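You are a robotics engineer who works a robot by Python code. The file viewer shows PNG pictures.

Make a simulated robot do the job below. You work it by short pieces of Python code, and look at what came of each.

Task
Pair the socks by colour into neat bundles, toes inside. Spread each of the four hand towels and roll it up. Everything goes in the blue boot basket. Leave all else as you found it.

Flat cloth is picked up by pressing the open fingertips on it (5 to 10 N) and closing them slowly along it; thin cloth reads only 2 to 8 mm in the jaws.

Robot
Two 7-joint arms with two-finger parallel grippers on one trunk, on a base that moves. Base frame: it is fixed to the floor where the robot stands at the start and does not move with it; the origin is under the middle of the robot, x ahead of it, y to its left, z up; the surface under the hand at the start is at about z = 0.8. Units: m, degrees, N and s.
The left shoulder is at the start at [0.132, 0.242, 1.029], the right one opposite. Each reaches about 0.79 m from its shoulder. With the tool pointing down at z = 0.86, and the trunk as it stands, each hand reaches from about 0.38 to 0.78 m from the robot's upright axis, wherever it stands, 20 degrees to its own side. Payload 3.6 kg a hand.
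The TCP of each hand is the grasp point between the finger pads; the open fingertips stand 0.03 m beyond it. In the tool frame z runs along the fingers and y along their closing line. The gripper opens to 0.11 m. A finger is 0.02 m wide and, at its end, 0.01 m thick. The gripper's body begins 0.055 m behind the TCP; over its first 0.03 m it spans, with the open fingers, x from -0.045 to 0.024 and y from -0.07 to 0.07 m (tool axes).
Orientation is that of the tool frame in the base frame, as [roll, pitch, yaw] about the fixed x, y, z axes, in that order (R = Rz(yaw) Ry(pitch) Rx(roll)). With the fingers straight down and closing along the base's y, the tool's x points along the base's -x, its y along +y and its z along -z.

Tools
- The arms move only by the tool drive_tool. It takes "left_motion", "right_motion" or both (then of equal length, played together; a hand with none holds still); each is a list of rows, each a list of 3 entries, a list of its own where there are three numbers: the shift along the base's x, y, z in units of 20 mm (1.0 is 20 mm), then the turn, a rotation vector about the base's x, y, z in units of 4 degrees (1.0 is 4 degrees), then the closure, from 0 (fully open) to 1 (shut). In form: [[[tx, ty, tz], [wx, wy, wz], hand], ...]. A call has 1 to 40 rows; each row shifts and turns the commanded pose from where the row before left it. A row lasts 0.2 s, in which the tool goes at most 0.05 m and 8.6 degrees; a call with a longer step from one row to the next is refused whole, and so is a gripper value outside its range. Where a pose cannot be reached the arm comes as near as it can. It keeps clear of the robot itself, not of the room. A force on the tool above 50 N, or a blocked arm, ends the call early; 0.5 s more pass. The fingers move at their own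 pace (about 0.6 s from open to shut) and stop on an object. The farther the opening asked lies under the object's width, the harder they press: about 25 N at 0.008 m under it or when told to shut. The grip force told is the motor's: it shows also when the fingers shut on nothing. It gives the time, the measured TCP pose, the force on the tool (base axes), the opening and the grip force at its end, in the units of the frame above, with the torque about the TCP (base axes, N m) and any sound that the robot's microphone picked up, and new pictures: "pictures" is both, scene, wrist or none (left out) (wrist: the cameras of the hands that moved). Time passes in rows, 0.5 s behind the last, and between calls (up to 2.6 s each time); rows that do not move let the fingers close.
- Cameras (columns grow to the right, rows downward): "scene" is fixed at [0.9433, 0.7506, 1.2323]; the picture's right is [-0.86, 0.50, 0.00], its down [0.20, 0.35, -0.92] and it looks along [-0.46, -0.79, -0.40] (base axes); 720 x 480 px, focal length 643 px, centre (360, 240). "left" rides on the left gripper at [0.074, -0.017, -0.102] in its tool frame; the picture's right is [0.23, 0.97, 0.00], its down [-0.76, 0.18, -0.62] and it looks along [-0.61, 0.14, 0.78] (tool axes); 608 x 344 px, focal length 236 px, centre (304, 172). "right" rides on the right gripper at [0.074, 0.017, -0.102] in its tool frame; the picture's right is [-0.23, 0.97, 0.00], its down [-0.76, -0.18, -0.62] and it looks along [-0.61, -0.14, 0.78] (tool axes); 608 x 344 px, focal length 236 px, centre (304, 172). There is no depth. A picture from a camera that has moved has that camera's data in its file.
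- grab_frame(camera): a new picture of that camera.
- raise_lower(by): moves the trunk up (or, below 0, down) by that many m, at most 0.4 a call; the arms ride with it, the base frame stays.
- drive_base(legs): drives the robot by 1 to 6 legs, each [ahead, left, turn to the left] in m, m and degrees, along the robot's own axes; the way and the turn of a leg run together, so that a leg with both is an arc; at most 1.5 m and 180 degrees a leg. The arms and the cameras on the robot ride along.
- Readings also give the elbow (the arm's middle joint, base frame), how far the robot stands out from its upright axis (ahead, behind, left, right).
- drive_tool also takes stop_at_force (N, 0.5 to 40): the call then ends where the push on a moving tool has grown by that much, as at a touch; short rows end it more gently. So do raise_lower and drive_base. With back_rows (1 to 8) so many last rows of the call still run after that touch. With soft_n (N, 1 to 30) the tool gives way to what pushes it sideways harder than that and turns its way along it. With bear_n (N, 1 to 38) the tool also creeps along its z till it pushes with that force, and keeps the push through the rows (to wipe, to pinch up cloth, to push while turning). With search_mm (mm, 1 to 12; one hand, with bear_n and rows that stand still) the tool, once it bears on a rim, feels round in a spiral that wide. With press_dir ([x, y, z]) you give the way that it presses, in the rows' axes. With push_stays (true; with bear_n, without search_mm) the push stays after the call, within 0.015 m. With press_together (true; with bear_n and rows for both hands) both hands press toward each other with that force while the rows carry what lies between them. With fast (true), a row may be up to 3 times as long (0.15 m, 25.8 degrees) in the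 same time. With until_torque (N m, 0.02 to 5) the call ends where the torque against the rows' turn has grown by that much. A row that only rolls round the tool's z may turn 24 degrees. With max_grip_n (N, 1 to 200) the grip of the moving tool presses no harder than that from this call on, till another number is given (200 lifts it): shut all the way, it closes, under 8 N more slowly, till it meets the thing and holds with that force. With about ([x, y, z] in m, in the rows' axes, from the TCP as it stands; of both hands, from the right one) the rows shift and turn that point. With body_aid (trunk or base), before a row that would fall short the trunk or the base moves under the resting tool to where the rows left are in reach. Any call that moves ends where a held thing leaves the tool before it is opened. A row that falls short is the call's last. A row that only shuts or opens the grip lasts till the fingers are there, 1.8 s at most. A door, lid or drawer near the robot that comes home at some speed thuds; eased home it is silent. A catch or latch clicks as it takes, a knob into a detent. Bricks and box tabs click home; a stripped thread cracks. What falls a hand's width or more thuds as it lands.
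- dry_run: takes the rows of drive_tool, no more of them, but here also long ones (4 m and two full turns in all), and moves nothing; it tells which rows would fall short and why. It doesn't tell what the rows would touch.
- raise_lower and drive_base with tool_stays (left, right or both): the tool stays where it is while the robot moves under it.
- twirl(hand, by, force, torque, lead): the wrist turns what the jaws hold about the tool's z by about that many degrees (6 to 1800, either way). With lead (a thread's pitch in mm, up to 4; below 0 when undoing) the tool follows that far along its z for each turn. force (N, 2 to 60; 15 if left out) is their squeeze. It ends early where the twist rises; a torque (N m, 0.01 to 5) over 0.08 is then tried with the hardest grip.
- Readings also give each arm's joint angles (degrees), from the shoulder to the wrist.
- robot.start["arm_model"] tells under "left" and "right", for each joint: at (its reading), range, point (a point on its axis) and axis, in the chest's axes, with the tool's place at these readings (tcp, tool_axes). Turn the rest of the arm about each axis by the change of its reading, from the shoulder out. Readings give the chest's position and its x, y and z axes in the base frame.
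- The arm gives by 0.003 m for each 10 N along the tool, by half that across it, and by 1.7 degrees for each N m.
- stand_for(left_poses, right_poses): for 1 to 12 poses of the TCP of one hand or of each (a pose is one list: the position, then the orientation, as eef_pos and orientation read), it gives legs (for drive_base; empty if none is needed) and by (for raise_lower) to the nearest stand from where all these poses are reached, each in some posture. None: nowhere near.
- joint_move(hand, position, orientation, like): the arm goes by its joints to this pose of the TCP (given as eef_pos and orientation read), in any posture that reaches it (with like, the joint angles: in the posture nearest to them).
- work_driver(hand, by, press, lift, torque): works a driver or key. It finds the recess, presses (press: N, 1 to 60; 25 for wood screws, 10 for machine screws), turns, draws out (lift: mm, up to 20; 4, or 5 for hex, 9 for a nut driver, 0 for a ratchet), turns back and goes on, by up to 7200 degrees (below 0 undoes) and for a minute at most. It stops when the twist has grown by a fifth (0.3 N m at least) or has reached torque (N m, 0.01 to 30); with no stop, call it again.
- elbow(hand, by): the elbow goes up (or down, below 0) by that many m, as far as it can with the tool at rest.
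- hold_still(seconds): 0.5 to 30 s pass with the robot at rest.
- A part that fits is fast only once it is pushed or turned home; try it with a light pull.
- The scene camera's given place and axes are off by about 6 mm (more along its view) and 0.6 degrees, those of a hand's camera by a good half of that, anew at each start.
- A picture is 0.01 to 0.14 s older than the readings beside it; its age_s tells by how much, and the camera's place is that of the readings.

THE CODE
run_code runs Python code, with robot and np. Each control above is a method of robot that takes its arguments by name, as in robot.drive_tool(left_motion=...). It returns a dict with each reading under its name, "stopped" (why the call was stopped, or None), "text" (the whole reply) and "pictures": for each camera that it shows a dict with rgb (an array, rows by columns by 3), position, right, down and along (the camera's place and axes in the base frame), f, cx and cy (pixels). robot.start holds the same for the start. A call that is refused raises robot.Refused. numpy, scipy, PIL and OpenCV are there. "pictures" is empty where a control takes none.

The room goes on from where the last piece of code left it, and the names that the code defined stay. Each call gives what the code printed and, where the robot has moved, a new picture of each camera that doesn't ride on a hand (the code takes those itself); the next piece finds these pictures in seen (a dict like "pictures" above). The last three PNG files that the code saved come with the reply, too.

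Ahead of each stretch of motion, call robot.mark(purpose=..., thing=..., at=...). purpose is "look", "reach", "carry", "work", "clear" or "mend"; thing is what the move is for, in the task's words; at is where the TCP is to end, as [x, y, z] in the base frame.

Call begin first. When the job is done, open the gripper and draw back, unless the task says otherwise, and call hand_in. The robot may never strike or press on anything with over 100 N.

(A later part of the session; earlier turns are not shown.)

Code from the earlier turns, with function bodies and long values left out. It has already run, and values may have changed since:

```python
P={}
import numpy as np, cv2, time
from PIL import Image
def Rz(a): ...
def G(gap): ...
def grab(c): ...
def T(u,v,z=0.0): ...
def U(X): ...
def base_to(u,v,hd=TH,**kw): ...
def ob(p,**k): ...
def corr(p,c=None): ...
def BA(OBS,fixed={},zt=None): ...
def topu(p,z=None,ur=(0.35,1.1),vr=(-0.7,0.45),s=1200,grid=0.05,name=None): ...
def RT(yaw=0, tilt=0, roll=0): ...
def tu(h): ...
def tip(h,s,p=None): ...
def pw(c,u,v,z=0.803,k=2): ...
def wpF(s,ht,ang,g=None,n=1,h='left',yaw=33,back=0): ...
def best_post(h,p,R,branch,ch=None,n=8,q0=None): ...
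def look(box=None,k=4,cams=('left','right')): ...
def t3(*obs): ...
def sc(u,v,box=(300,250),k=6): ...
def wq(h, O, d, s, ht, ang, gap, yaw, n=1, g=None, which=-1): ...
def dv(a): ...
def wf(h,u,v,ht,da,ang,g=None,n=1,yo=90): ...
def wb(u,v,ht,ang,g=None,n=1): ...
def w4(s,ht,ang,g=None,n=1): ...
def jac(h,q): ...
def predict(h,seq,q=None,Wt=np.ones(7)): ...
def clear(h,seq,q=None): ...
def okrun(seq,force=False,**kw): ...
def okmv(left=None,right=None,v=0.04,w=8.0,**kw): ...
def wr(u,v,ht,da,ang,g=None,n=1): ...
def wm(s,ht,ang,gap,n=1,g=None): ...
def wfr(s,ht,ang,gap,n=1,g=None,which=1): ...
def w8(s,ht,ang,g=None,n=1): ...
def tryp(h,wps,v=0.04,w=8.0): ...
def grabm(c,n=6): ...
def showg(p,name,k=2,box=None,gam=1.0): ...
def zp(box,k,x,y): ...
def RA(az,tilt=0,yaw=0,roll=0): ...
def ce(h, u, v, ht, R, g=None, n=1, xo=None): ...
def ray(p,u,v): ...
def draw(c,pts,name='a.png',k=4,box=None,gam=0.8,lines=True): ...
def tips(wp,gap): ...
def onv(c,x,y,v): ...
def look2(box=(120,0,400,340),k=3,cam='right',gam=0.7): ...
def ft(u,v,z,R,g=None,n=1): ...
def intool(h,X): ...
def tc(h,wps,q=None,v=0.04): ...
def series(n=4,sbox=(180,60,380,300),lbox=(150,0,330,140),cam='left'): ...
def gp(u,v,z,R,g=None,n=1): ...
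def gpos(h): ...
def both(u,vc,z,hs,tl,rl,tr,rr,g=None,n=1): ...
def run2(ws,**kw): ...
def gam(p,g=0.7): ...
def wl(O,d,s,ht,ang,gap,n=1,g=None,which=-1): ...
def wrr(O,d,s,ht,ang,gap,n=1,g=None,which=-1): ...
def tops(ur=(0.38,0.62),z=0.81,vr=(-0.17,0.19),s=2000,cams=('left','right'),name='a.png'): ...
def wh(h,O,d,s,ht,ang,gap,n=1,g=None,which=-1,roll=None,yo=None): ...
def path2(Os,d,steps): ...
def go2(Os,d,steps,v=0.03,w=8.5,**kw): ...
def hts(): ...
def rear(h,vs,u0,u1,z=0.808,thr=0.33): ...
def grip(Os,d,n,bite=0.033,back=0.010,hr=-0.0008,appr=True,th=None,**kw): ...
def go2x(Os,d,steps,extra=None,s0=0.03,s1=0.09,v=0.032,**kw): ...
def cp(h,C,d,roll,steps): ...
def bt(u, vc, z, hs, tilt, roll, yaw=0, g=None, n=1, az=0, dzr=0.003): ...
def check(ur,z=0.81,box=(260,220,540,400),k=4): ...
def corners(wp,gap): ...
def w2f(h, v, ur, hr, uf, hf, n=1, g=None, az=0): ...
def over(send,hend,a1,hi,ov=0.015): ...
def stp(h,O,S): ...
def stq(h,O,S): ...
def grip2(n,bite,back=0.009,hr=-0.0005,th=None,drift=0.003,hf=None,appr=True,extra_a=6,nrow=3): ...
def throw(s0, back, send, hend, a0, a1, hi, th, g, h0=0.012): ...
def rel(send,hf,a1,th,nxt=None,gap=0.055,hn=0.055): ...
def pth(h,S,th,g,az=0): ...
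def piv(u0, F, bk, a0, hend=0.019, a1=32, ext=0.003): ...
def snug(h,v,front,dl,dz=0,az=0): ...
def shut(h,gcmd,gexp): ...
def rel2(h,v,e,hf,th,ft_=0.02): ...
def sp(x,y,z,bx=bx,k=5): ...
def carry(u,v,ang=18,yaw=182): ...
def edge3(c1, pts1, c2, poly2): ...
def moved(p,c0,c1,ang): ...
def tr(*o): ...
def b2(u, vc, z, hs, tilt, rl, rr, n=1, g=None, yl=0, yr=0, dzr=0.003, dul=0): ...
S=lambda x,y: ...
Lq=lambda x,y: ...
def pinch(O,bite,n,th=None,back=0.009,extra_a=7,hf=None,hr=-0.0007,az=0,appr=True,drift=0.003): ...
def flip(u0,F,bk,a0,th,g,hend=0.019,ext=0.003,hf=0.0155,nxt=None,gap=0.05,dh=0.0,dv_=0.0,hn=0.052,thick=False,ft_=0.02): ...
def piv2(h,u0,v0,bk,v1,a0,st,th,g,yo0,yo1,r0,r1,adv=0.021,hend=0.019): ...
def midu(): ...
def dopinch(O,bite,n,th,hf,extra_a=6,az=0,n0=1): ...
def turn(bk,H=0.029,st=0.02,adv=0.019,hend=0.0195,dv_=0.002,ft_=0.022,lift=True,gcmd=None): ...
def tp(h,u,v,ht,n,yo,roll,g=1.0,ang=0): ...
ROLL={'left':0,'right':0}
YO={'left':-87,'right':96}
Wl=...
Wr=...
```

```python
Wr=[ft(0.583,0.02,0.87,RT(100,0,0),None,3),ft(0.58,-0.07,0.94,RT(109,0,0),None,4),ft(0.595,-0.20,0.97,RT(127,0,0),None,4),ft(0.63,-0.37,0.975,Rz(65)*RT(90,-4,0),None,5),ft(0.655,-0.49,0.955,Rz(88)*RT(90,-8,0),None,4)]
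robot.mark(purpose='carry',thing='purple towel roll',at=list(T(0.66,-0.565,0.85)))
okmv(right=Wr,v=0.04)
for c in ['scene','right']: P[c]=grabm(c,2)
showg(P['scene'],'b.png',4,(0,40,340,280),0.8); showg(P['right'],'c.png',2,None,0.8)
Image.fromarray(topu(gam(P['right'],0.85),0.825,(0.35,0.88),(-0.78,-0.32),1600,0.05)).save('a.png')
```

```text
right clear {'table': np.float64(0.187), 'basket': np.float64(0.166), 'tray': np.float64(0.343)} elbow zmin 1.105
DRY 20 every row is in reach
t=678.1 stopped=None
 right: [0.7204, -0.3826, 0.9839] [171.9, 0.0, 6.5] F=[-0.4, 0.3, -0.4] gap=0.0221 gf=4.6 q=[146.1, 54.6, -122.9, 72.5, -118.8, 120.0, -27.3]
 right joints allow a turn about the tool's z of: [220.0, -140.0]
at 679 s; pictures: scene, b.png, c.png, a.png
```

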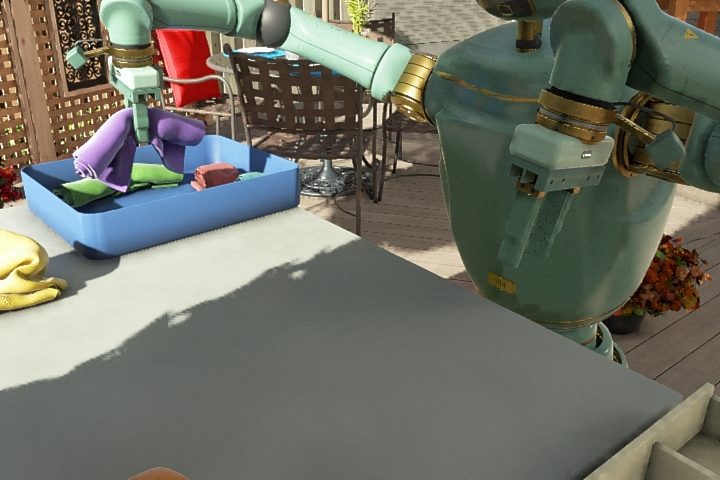

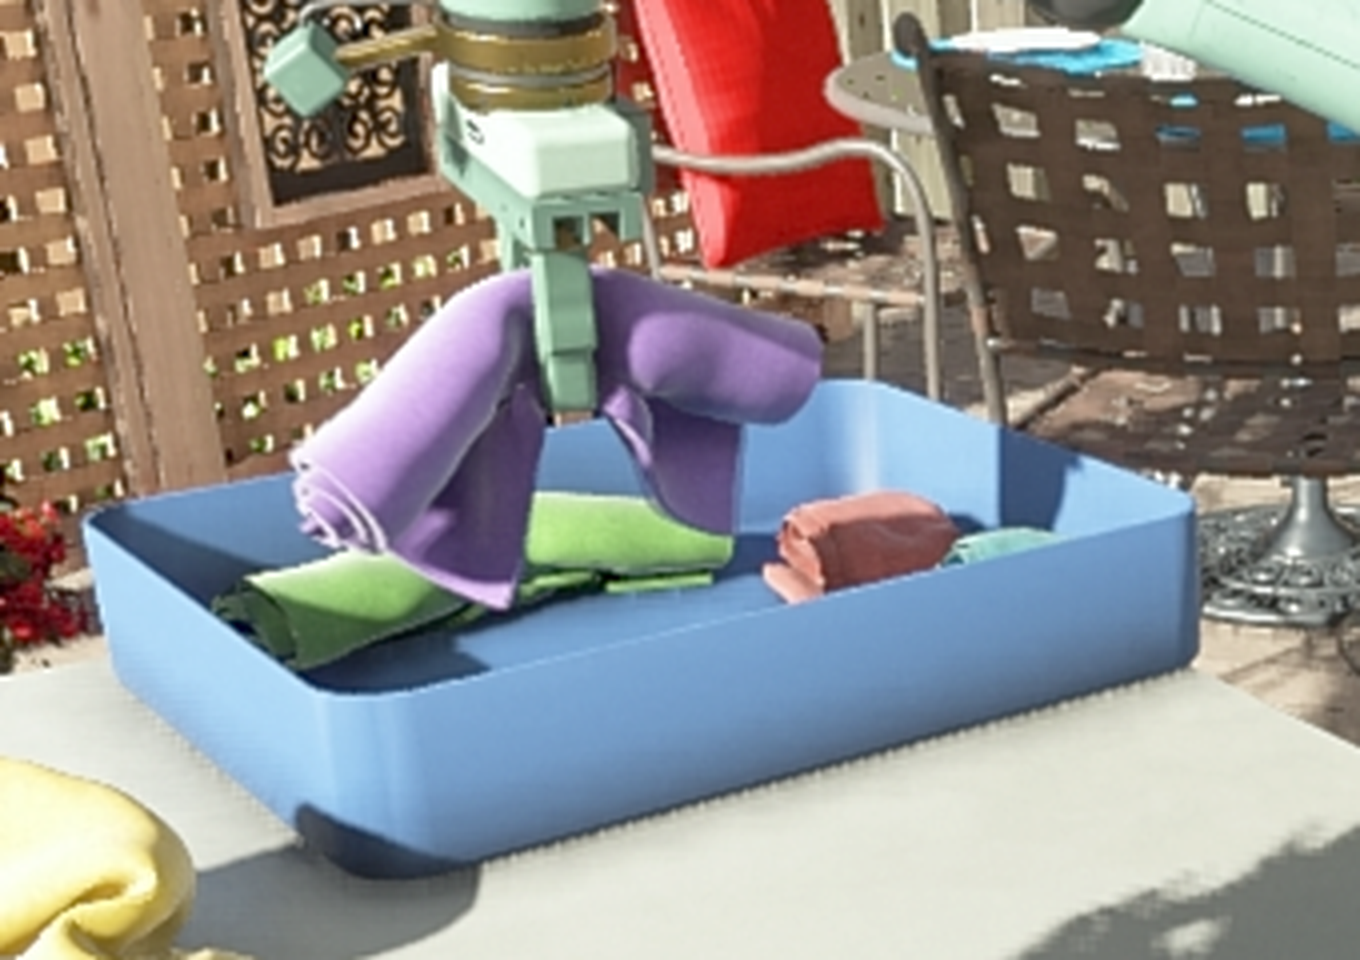

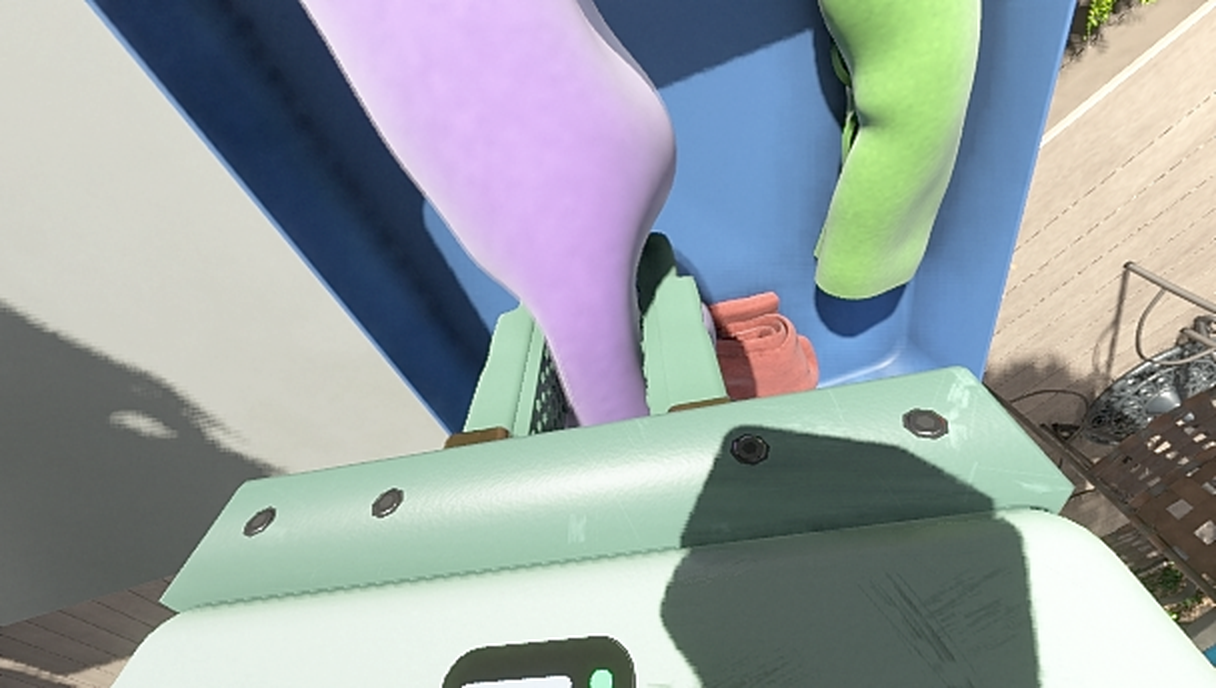

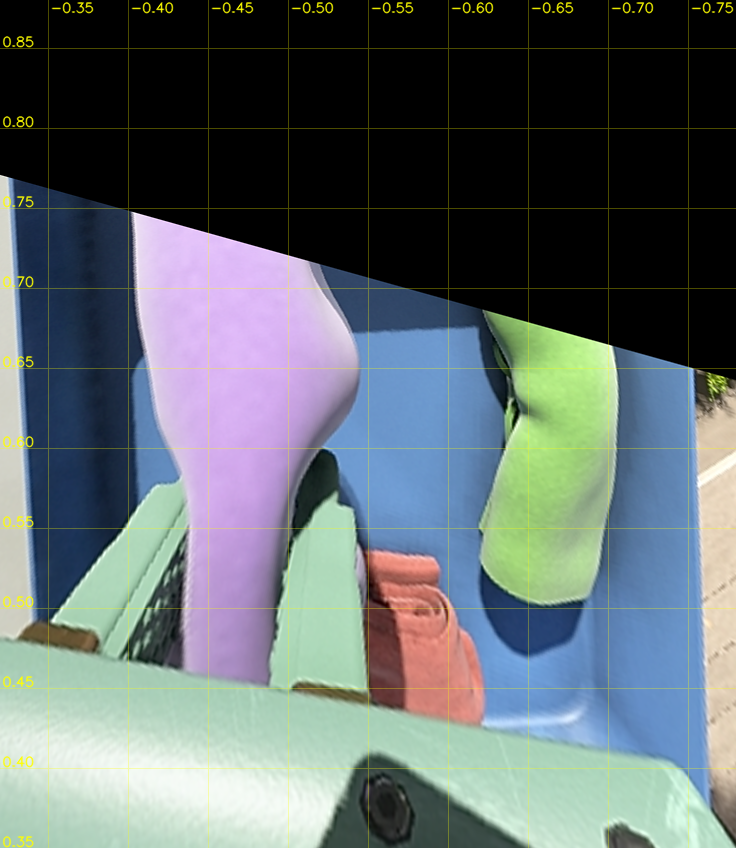

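```python
Rb=Rz(90)*RT(90,-10,0)
Wr=[ft(0.672,-0.525,0.905,Rb,None,3),ft(0.674,-0.552,0.868,Rb,None,3),ft(0.664,-0.577,0.838,Rb,None,3),ft(0.653,-0.578,0.822,Rb,None,2),ft(0.651,-0.572,0.813,Rb,None,2)]
okmv(right=Wr,v=0.03)
for c in ['scene','right']: P[c]=grabm(c,2)
showg(P['scene'],'b.png',4,(0,40,340,280),0.8); showg(P['right'],'c.png',2,None,0.8)
```

```text
right clear {'table': np.float64(0.17), 'basket': np.float64(0.095), 'tray': np.float64(0.634)} elbow zmin 1.068
DRY 13 every row is in reach
t=682.3 stopped=None
 right: [0.7284, -0.4628, 0.8428] [170.3, 0.0, 8.5] F=[0.0, 0.3, 0.8] gap=0.0221 gf=5.1 q=[127.5, 62.4, -119.7, 68.4, -117.0, 98.5, -26.2]
 right joints allow a turn about the tool's z of: [200.0, -150.0]
at 682 s; pictures: scene, b.png, c.png
```

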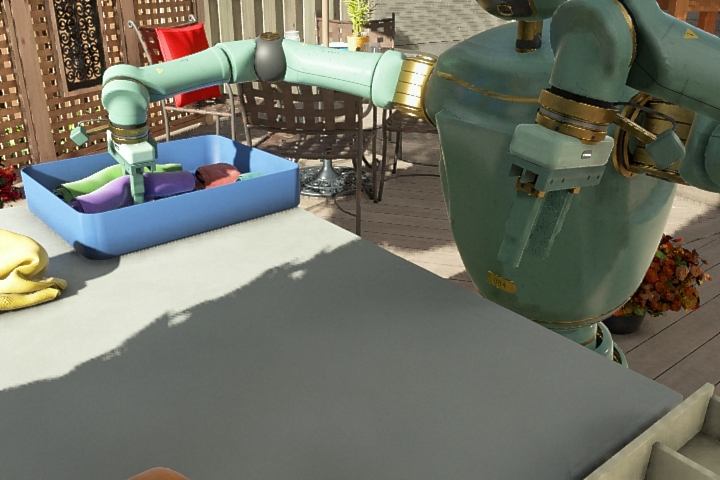

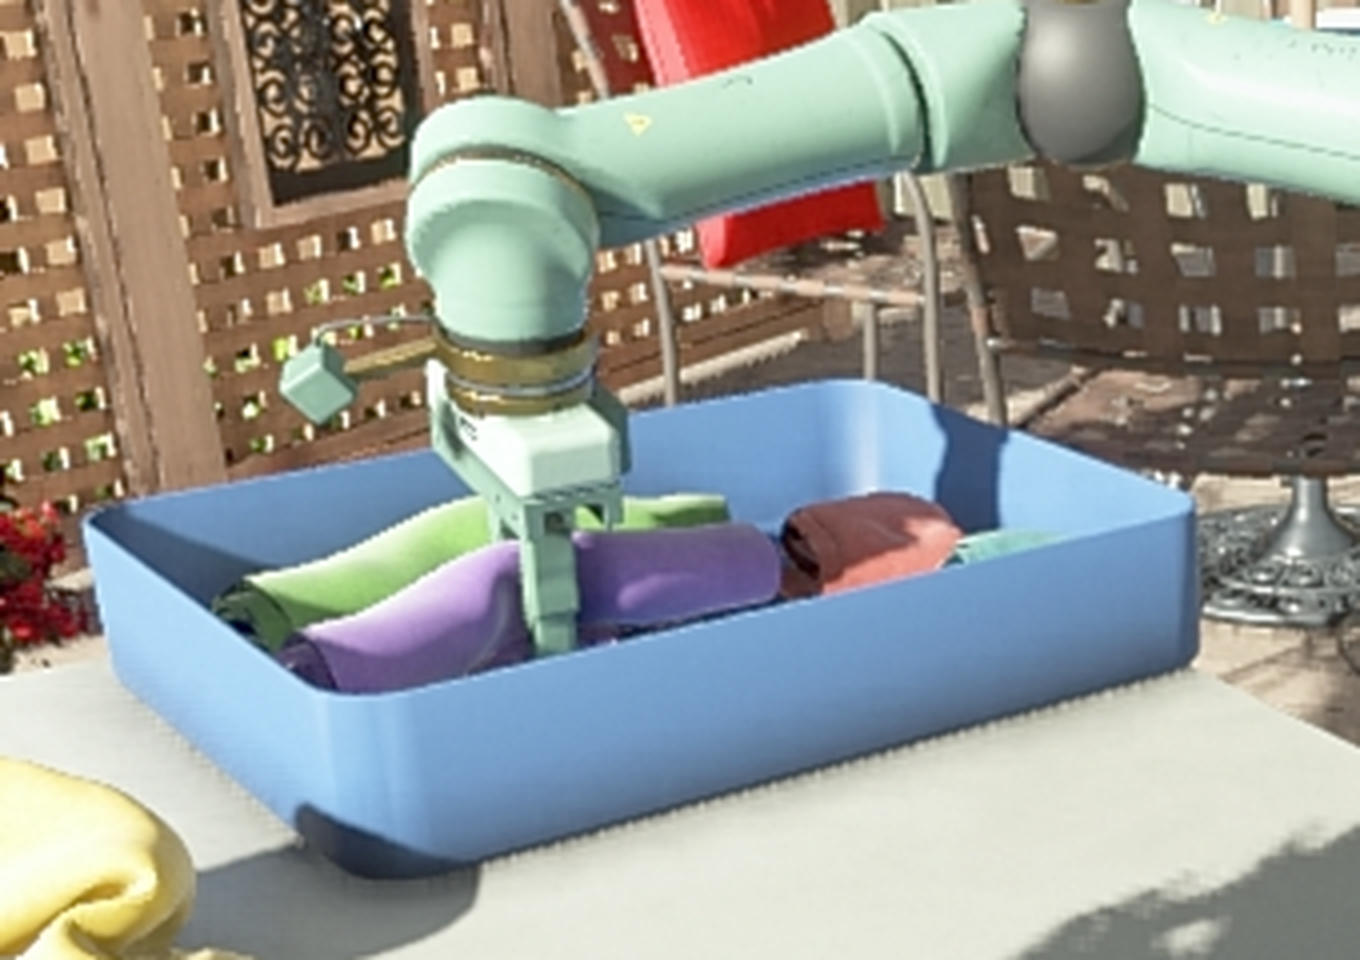

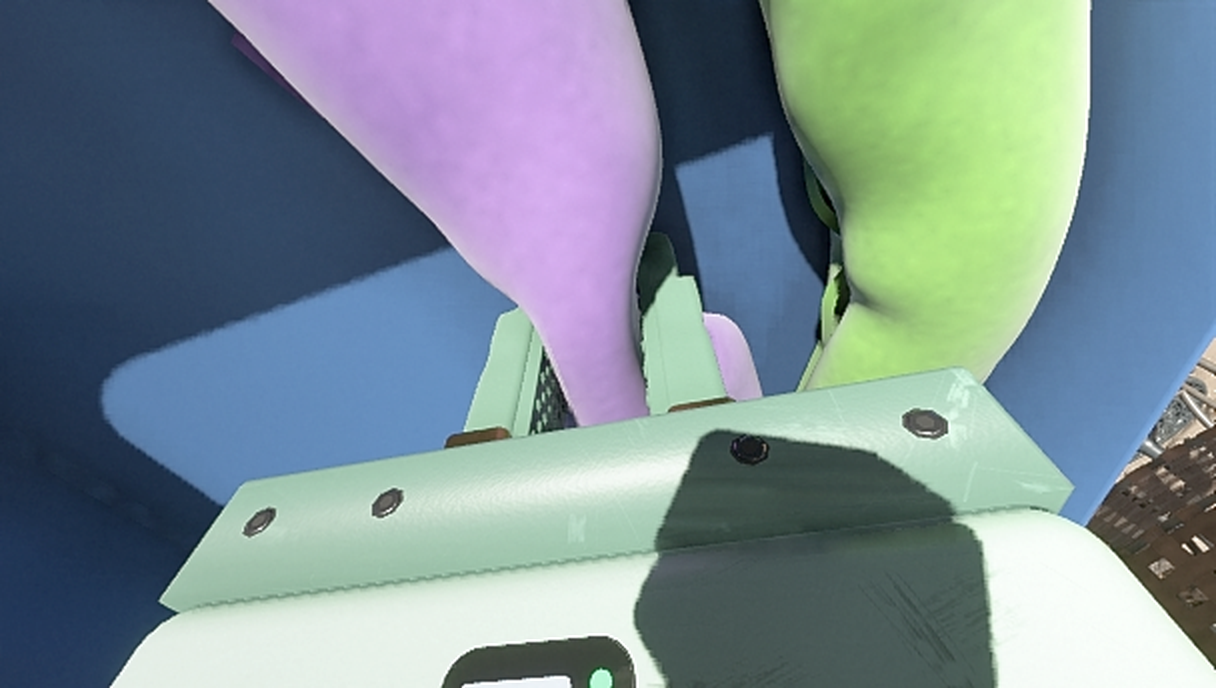

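```python
Wr=[ft(0.651,-0.588,0.814,Rb,None,2),ft(0.651,-0.584,0.815,Rb,G(0.058),3),ft(0.653,-0.572,0.875,Rb,G(0.062),3),ft(0.70,-0.53,0.965,Rz(86)*RT(90,-10,0),G(0.062),4)]
robot.mark(purpose='clear',thing='purple towel roll',at=list(Wr[-1][0]))
okmv(right=Wr,v=0.03)
for c in ['scene','right']: P[c]=grabm(c,2)
showg(P['scene'],'b.png',5,(10,125,310,270),0.8); showg(P['right'],'c.png',2,None,0.8)
Image.fromarray(topu(gam(P['right'],0.85),0.825,(0.35,0.88),(-0.78,-0.32),1600,0.05)).save('a.png')
```

```text
right clear {'table': np.float64(0.17), 'basket': np.float64(0.095), 'tray': np.float64(0.634)} elbow zmin 1.066
DRY 12 every row is in reach
t=685.2 stopped=None
 right: [0.7716, -0.4144, 0.994] [170.0, 0.2, 4.4] F=[-0.6, 0.8, -0.3] gap=0.0624 gf=0.0 q=[138.6, 43.4, -122.8, 45.6, -118.3, 120.4, -41.2]
 right joints allow a turn about the tool's z of: [220.0, -130.0]
at 685 s; pictures: scene, b.png, c.png, a.png
```

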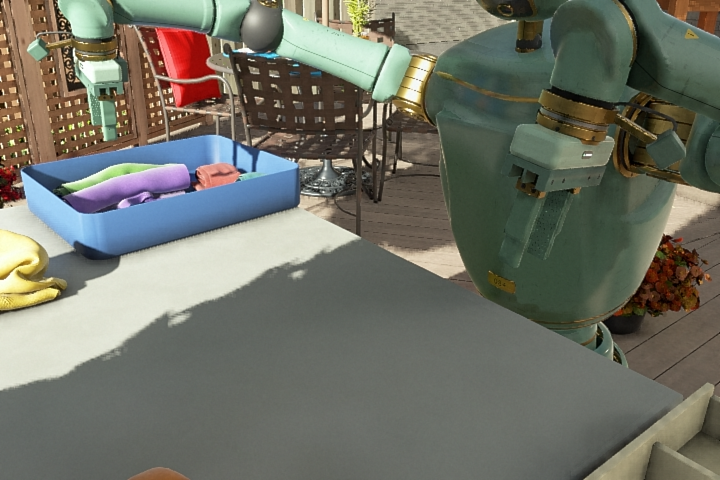

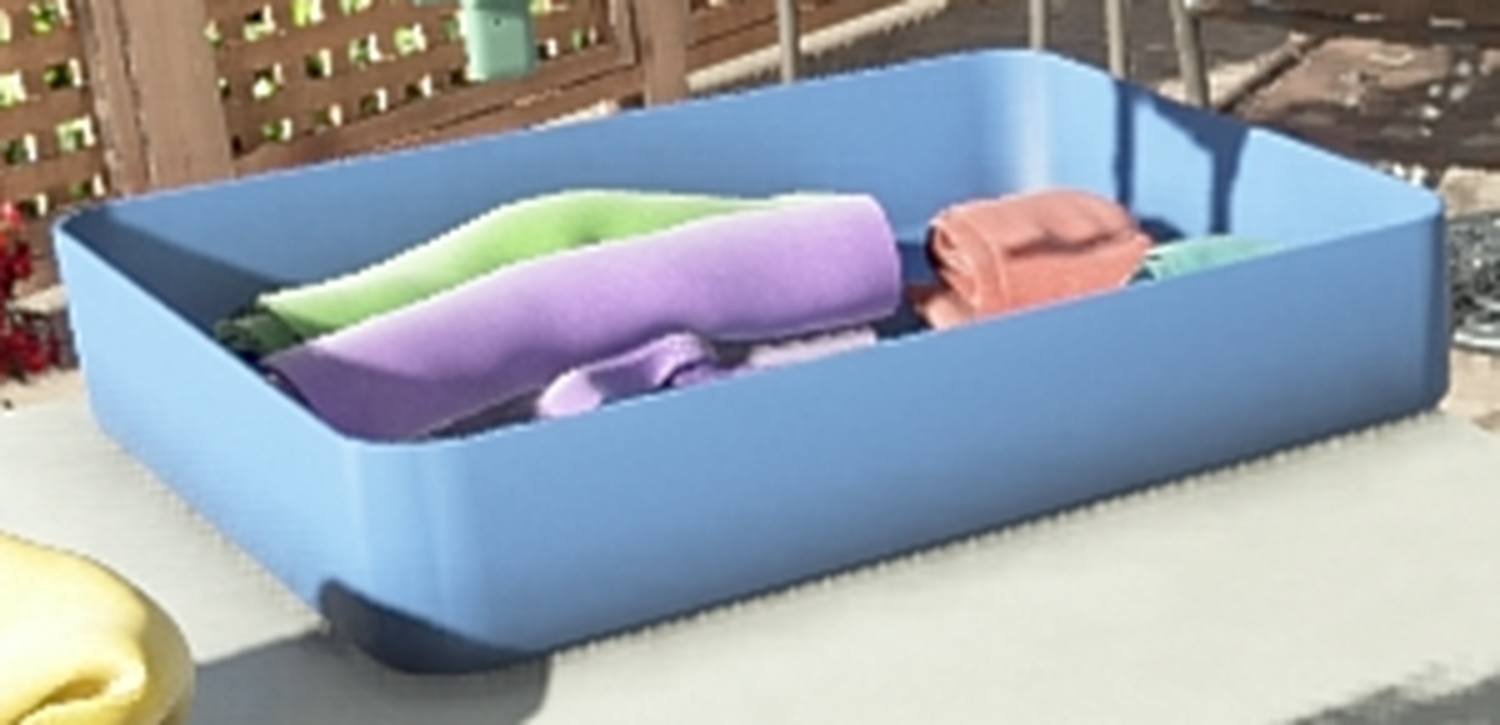

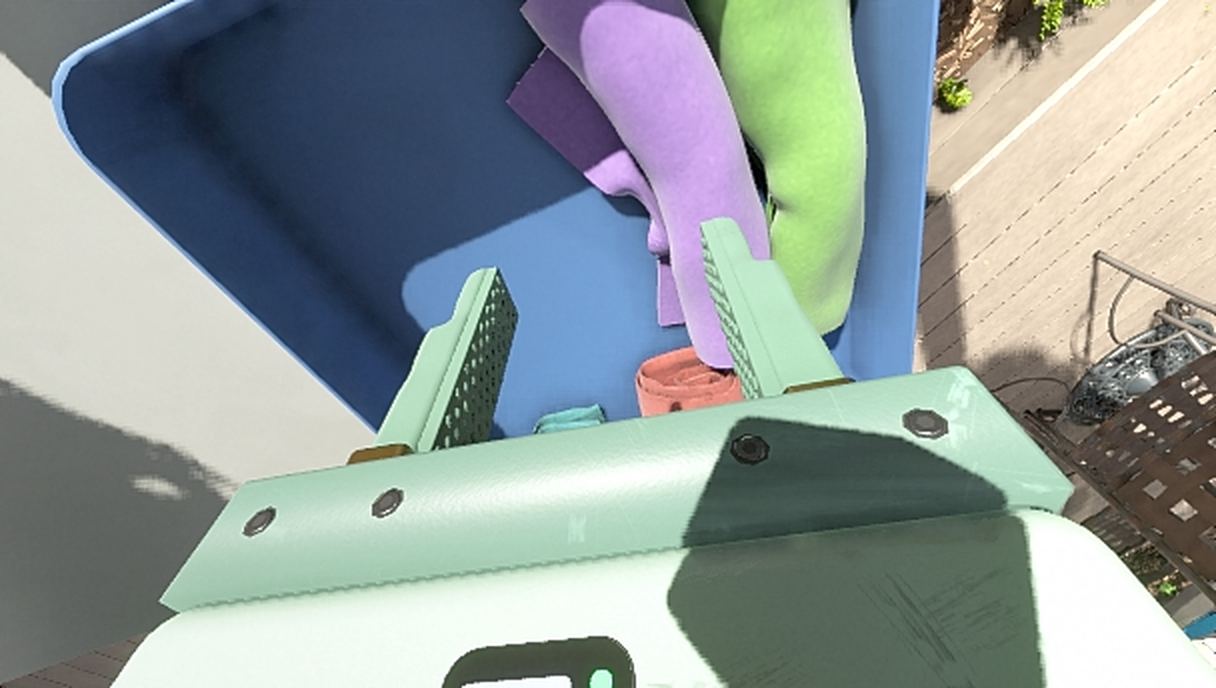

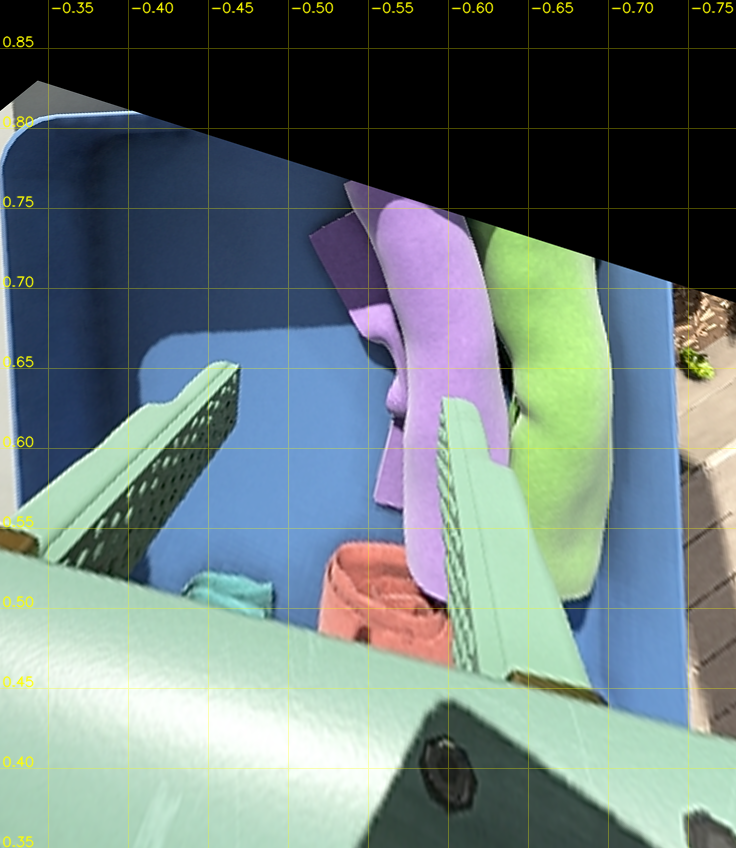

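```python
Rb2=Rz(92)*RT(90,-4,-6)
Wr=[ft(0.716,-0.528,0.86,Rb2,1.0,4),ft(0.718,-0.529,0.812,Rb2,1.0,3)]
robot.mark(purpose='work',thing='purple towel roll, tuck its corner in',at=list(ft(0.718,-0.572,0.809,Rb2)[0]))
print(U(Rb2.apply([0,0,1])))
okmv(right=Wr,v=0.03)
okmv(right=[ft(0.718,-0.529,0.812,Rb2,1.0,3),ft(0.720,-0.572,0.812,Rb2,1.0,6)],v=0.03,bear_n=3)
hts()
for c in ['scene','right']: P[c]=grabm(c,2)
showg(P['scene'],'b.png',5,(10,125,310,270),0.8); showg(P['right'],'c.png',2,None,0.8)
```

```text
[ 0.10664478 -0.06607488 -0.99209929]
right clear {'table': np.float64(0.17), 'basket': np.float64(0.095), 'tray': np.float64(0.634)} elbow zmin 1.055
DRY 7 every row is in reach
t=687.1 stopped=None
 right: [0.7856, -0.4144, 0.8419] [175.9, -5.9, 10.8] F=[0.0, 0.2, 1.4] gap=0.0 gf=19.8 q=[119.2, 53.5, -110.0, 56.3, -110.3, 93.3, -28.6]
 right joints allow a turn about the tool's z of: [200.0, -140.0]
right clear {'table': np.float64(0.17), 'basket': np.float64(0.095), 'tray': np.float64(0.634)} elbow zmin 1.049
DRY 9 every row is in reach
t=689.3 stopped=None
 right: [0.7936, -0.4555, 0.8411] [175.9, -5.8, 10.8] F=[-0.3, 0.8, 2.2] gap=0.0 gf=20.1 q=[117.0, 51.1, -109.7, 43.3, -107.8, 93.8, -39.4]
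 right joints allow a turn about the tool's z of: [210.0, -130.0]
left rear [0.5387 0.248  0.1607] front [0.5828 0.2523 0.1679]
right rear [ 0.7197 -0.5711  0.0073] front [ 0.7197 -0.5711  0.0073]
at 689 s; pictures: scene, b.png, c.png
```

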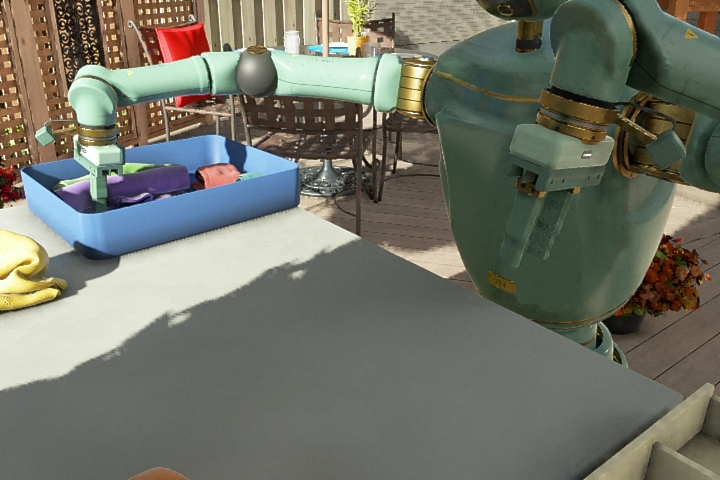

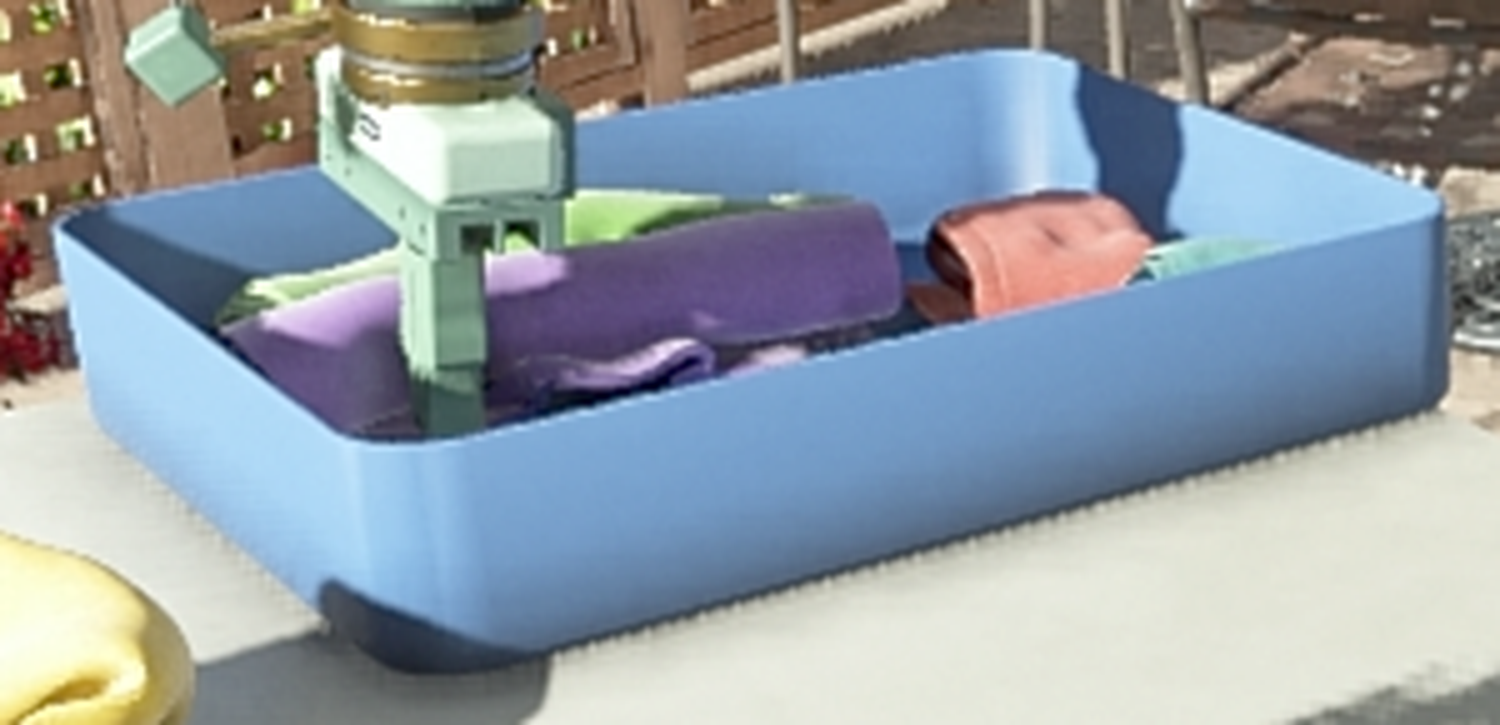

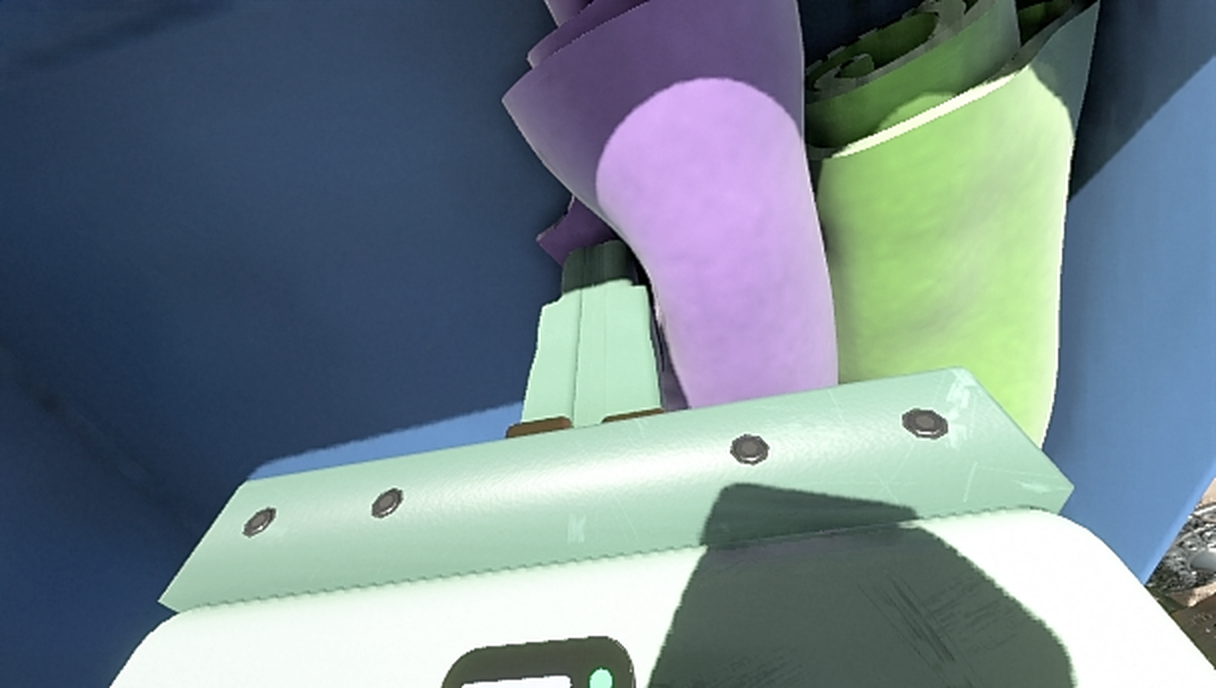

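```python
Wr=[ft(0.718,-0.564,0.86,Rb2,G(0.01),3),ft(0.715,-0.53,0.955,RA(-4,8,180),G(0.05),4)]
robot.mark(purpose='clear',thing='purple towel roll',at=list(Wr[-1][0]))
okmv(right=Wr,v=0.035)
P['right']=grabm('right',2); Image.fromarray(topu(gam(P['right'],0.85),0.825,(0.40,0.90),(-0.78,-0.32),1500,0.05)).save('a.png')
Wr=[ft(0.77,-0.42,0.975,RA(-6,28,180),G(0.062),4),ft(0.835,-0.335,0.945,RA(-7,43,180),G(0.062),4)]
robot.mark(purpose='reach',thing='yellow hand towel',at=list(Wr[-1][0]))
okmv(right=Wr,v=0.04)
for c in ['scene','right']: P[c]=grabm(c,3)
showg(P['scene'],'b.png',5,(0,130,310,330),0.9); showg(P['right'],'c.png',3,(130,20,480,240),1.0)
```

```text
right clear {'table': np.float64(0.186), 'basket': np.float64(0.111), 'tray': np.float64(0.634)} elbow zmin 1.057
DRY 7 every row is in reach
t=691.1 stopped=None
 right: [0.7824, -0.4182, 0.9844] [-179.8, -8.4, 4.2] F=[0.2, -0.2, 0.5] gap=0.05 gf=0.1 q=[135.2, 50.2, -112.4, 47.9, -113.0, 111.9, -36.9]
 right joints allow a turn about the tool's z of: [220.0, -130.0]
right clear {'table': np.float64(0.207), 'basket': np.float64(0.13), 'tray': np.float64(0.634)} elbow zmin 1.084
DRY 8 every row is in reach
t=693.1 stopped=None
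 right: [0.8552, -0.2068, 0.9677] [-179.9, -42.9, 1.4] F=[0.5, -0.9, 0.2] gap=0.0619 gf=0.1 q=[122.7, 45.6, -97.4, 81.2, -132.2, 74.5, 27.7]
 right joints allow a turn about the tool's z of: [160.0, -210.0]
at 693 s; pictures: scene, a.png, b.png, c.png
```

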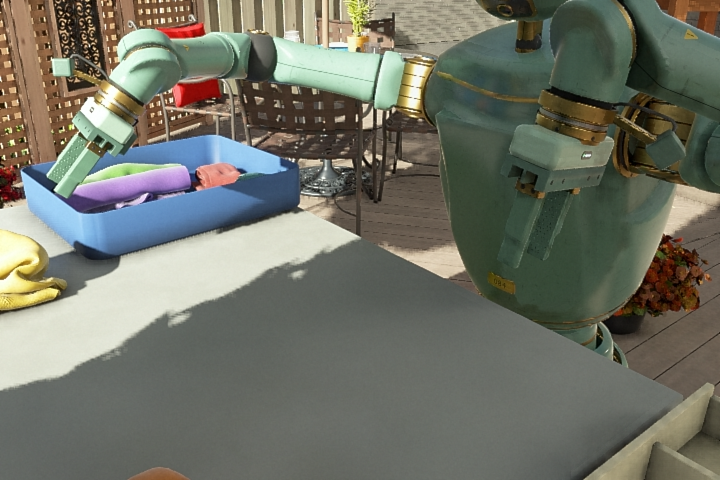

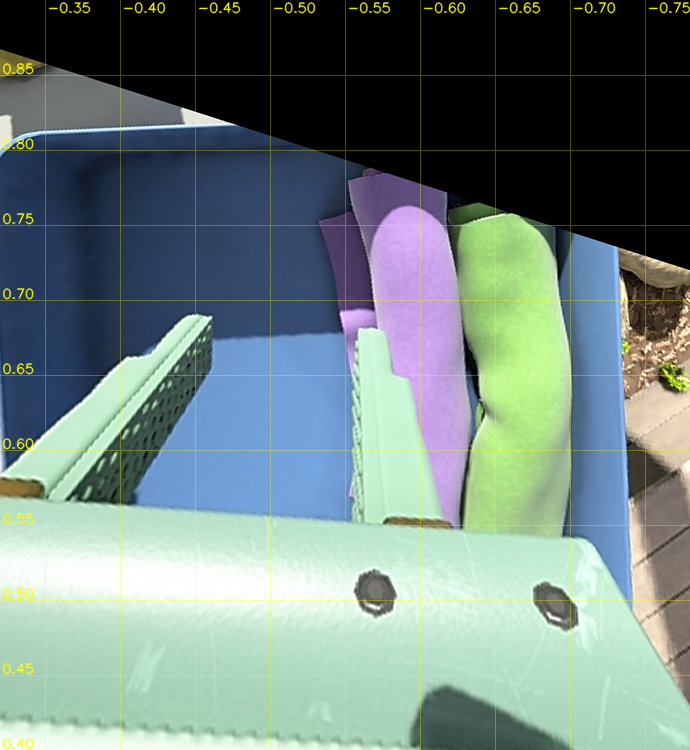

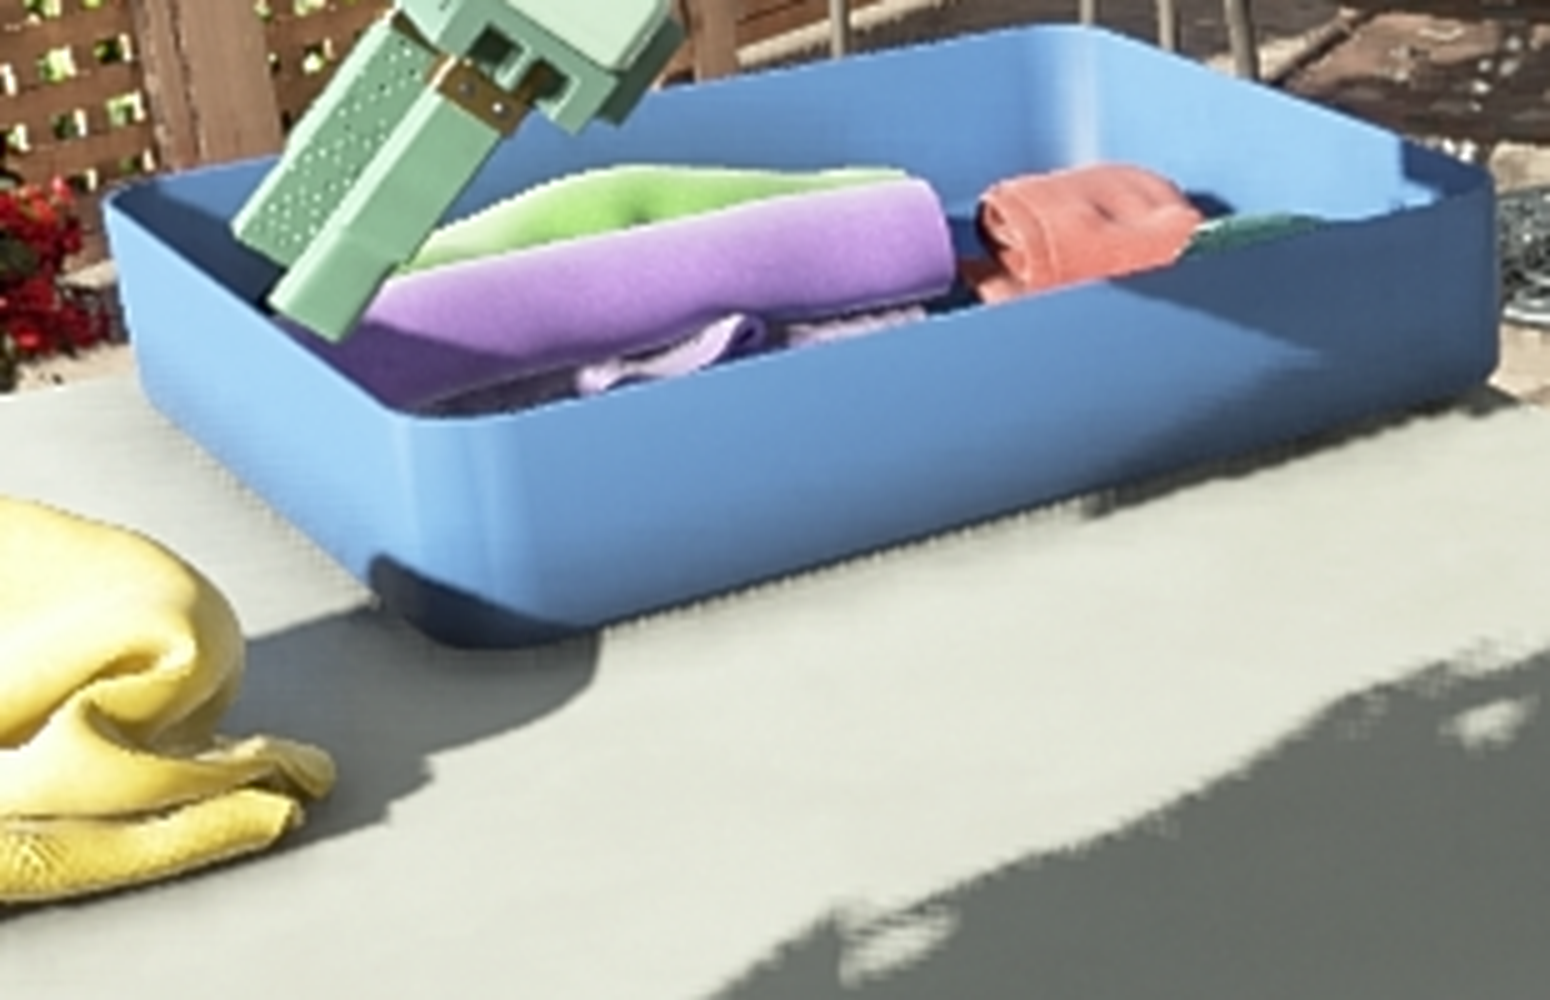

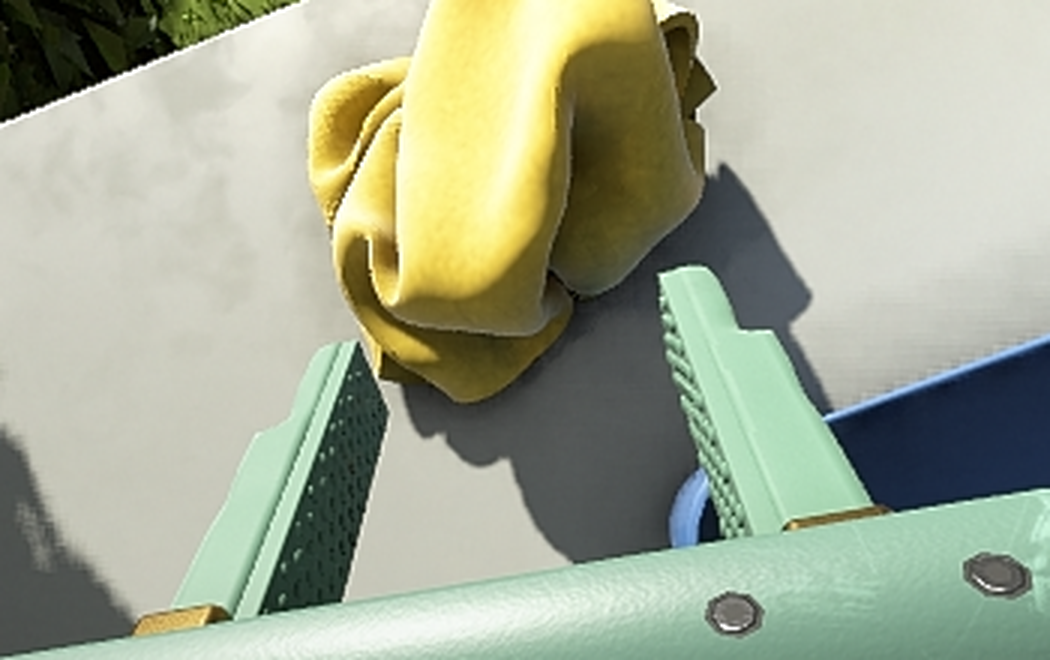

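```python
P['right']=grabm('right',8); P['left']=grabm('left',3)
showg(P['right'],'a.png',7,(215,0,385,165),0.8)
Image.fromarray(np.hstack([topu(P['right'],z,(0.82,1.05),(-0.46,-0.2),2600,0.025) for z in (0.808,0.86)])).save('b.png')
showg(grabm('scene',4),'c.png',9,(0,215,100,325),1.1)
```

```text
at 693 s; pictures: a.png, b.png, c.png
```

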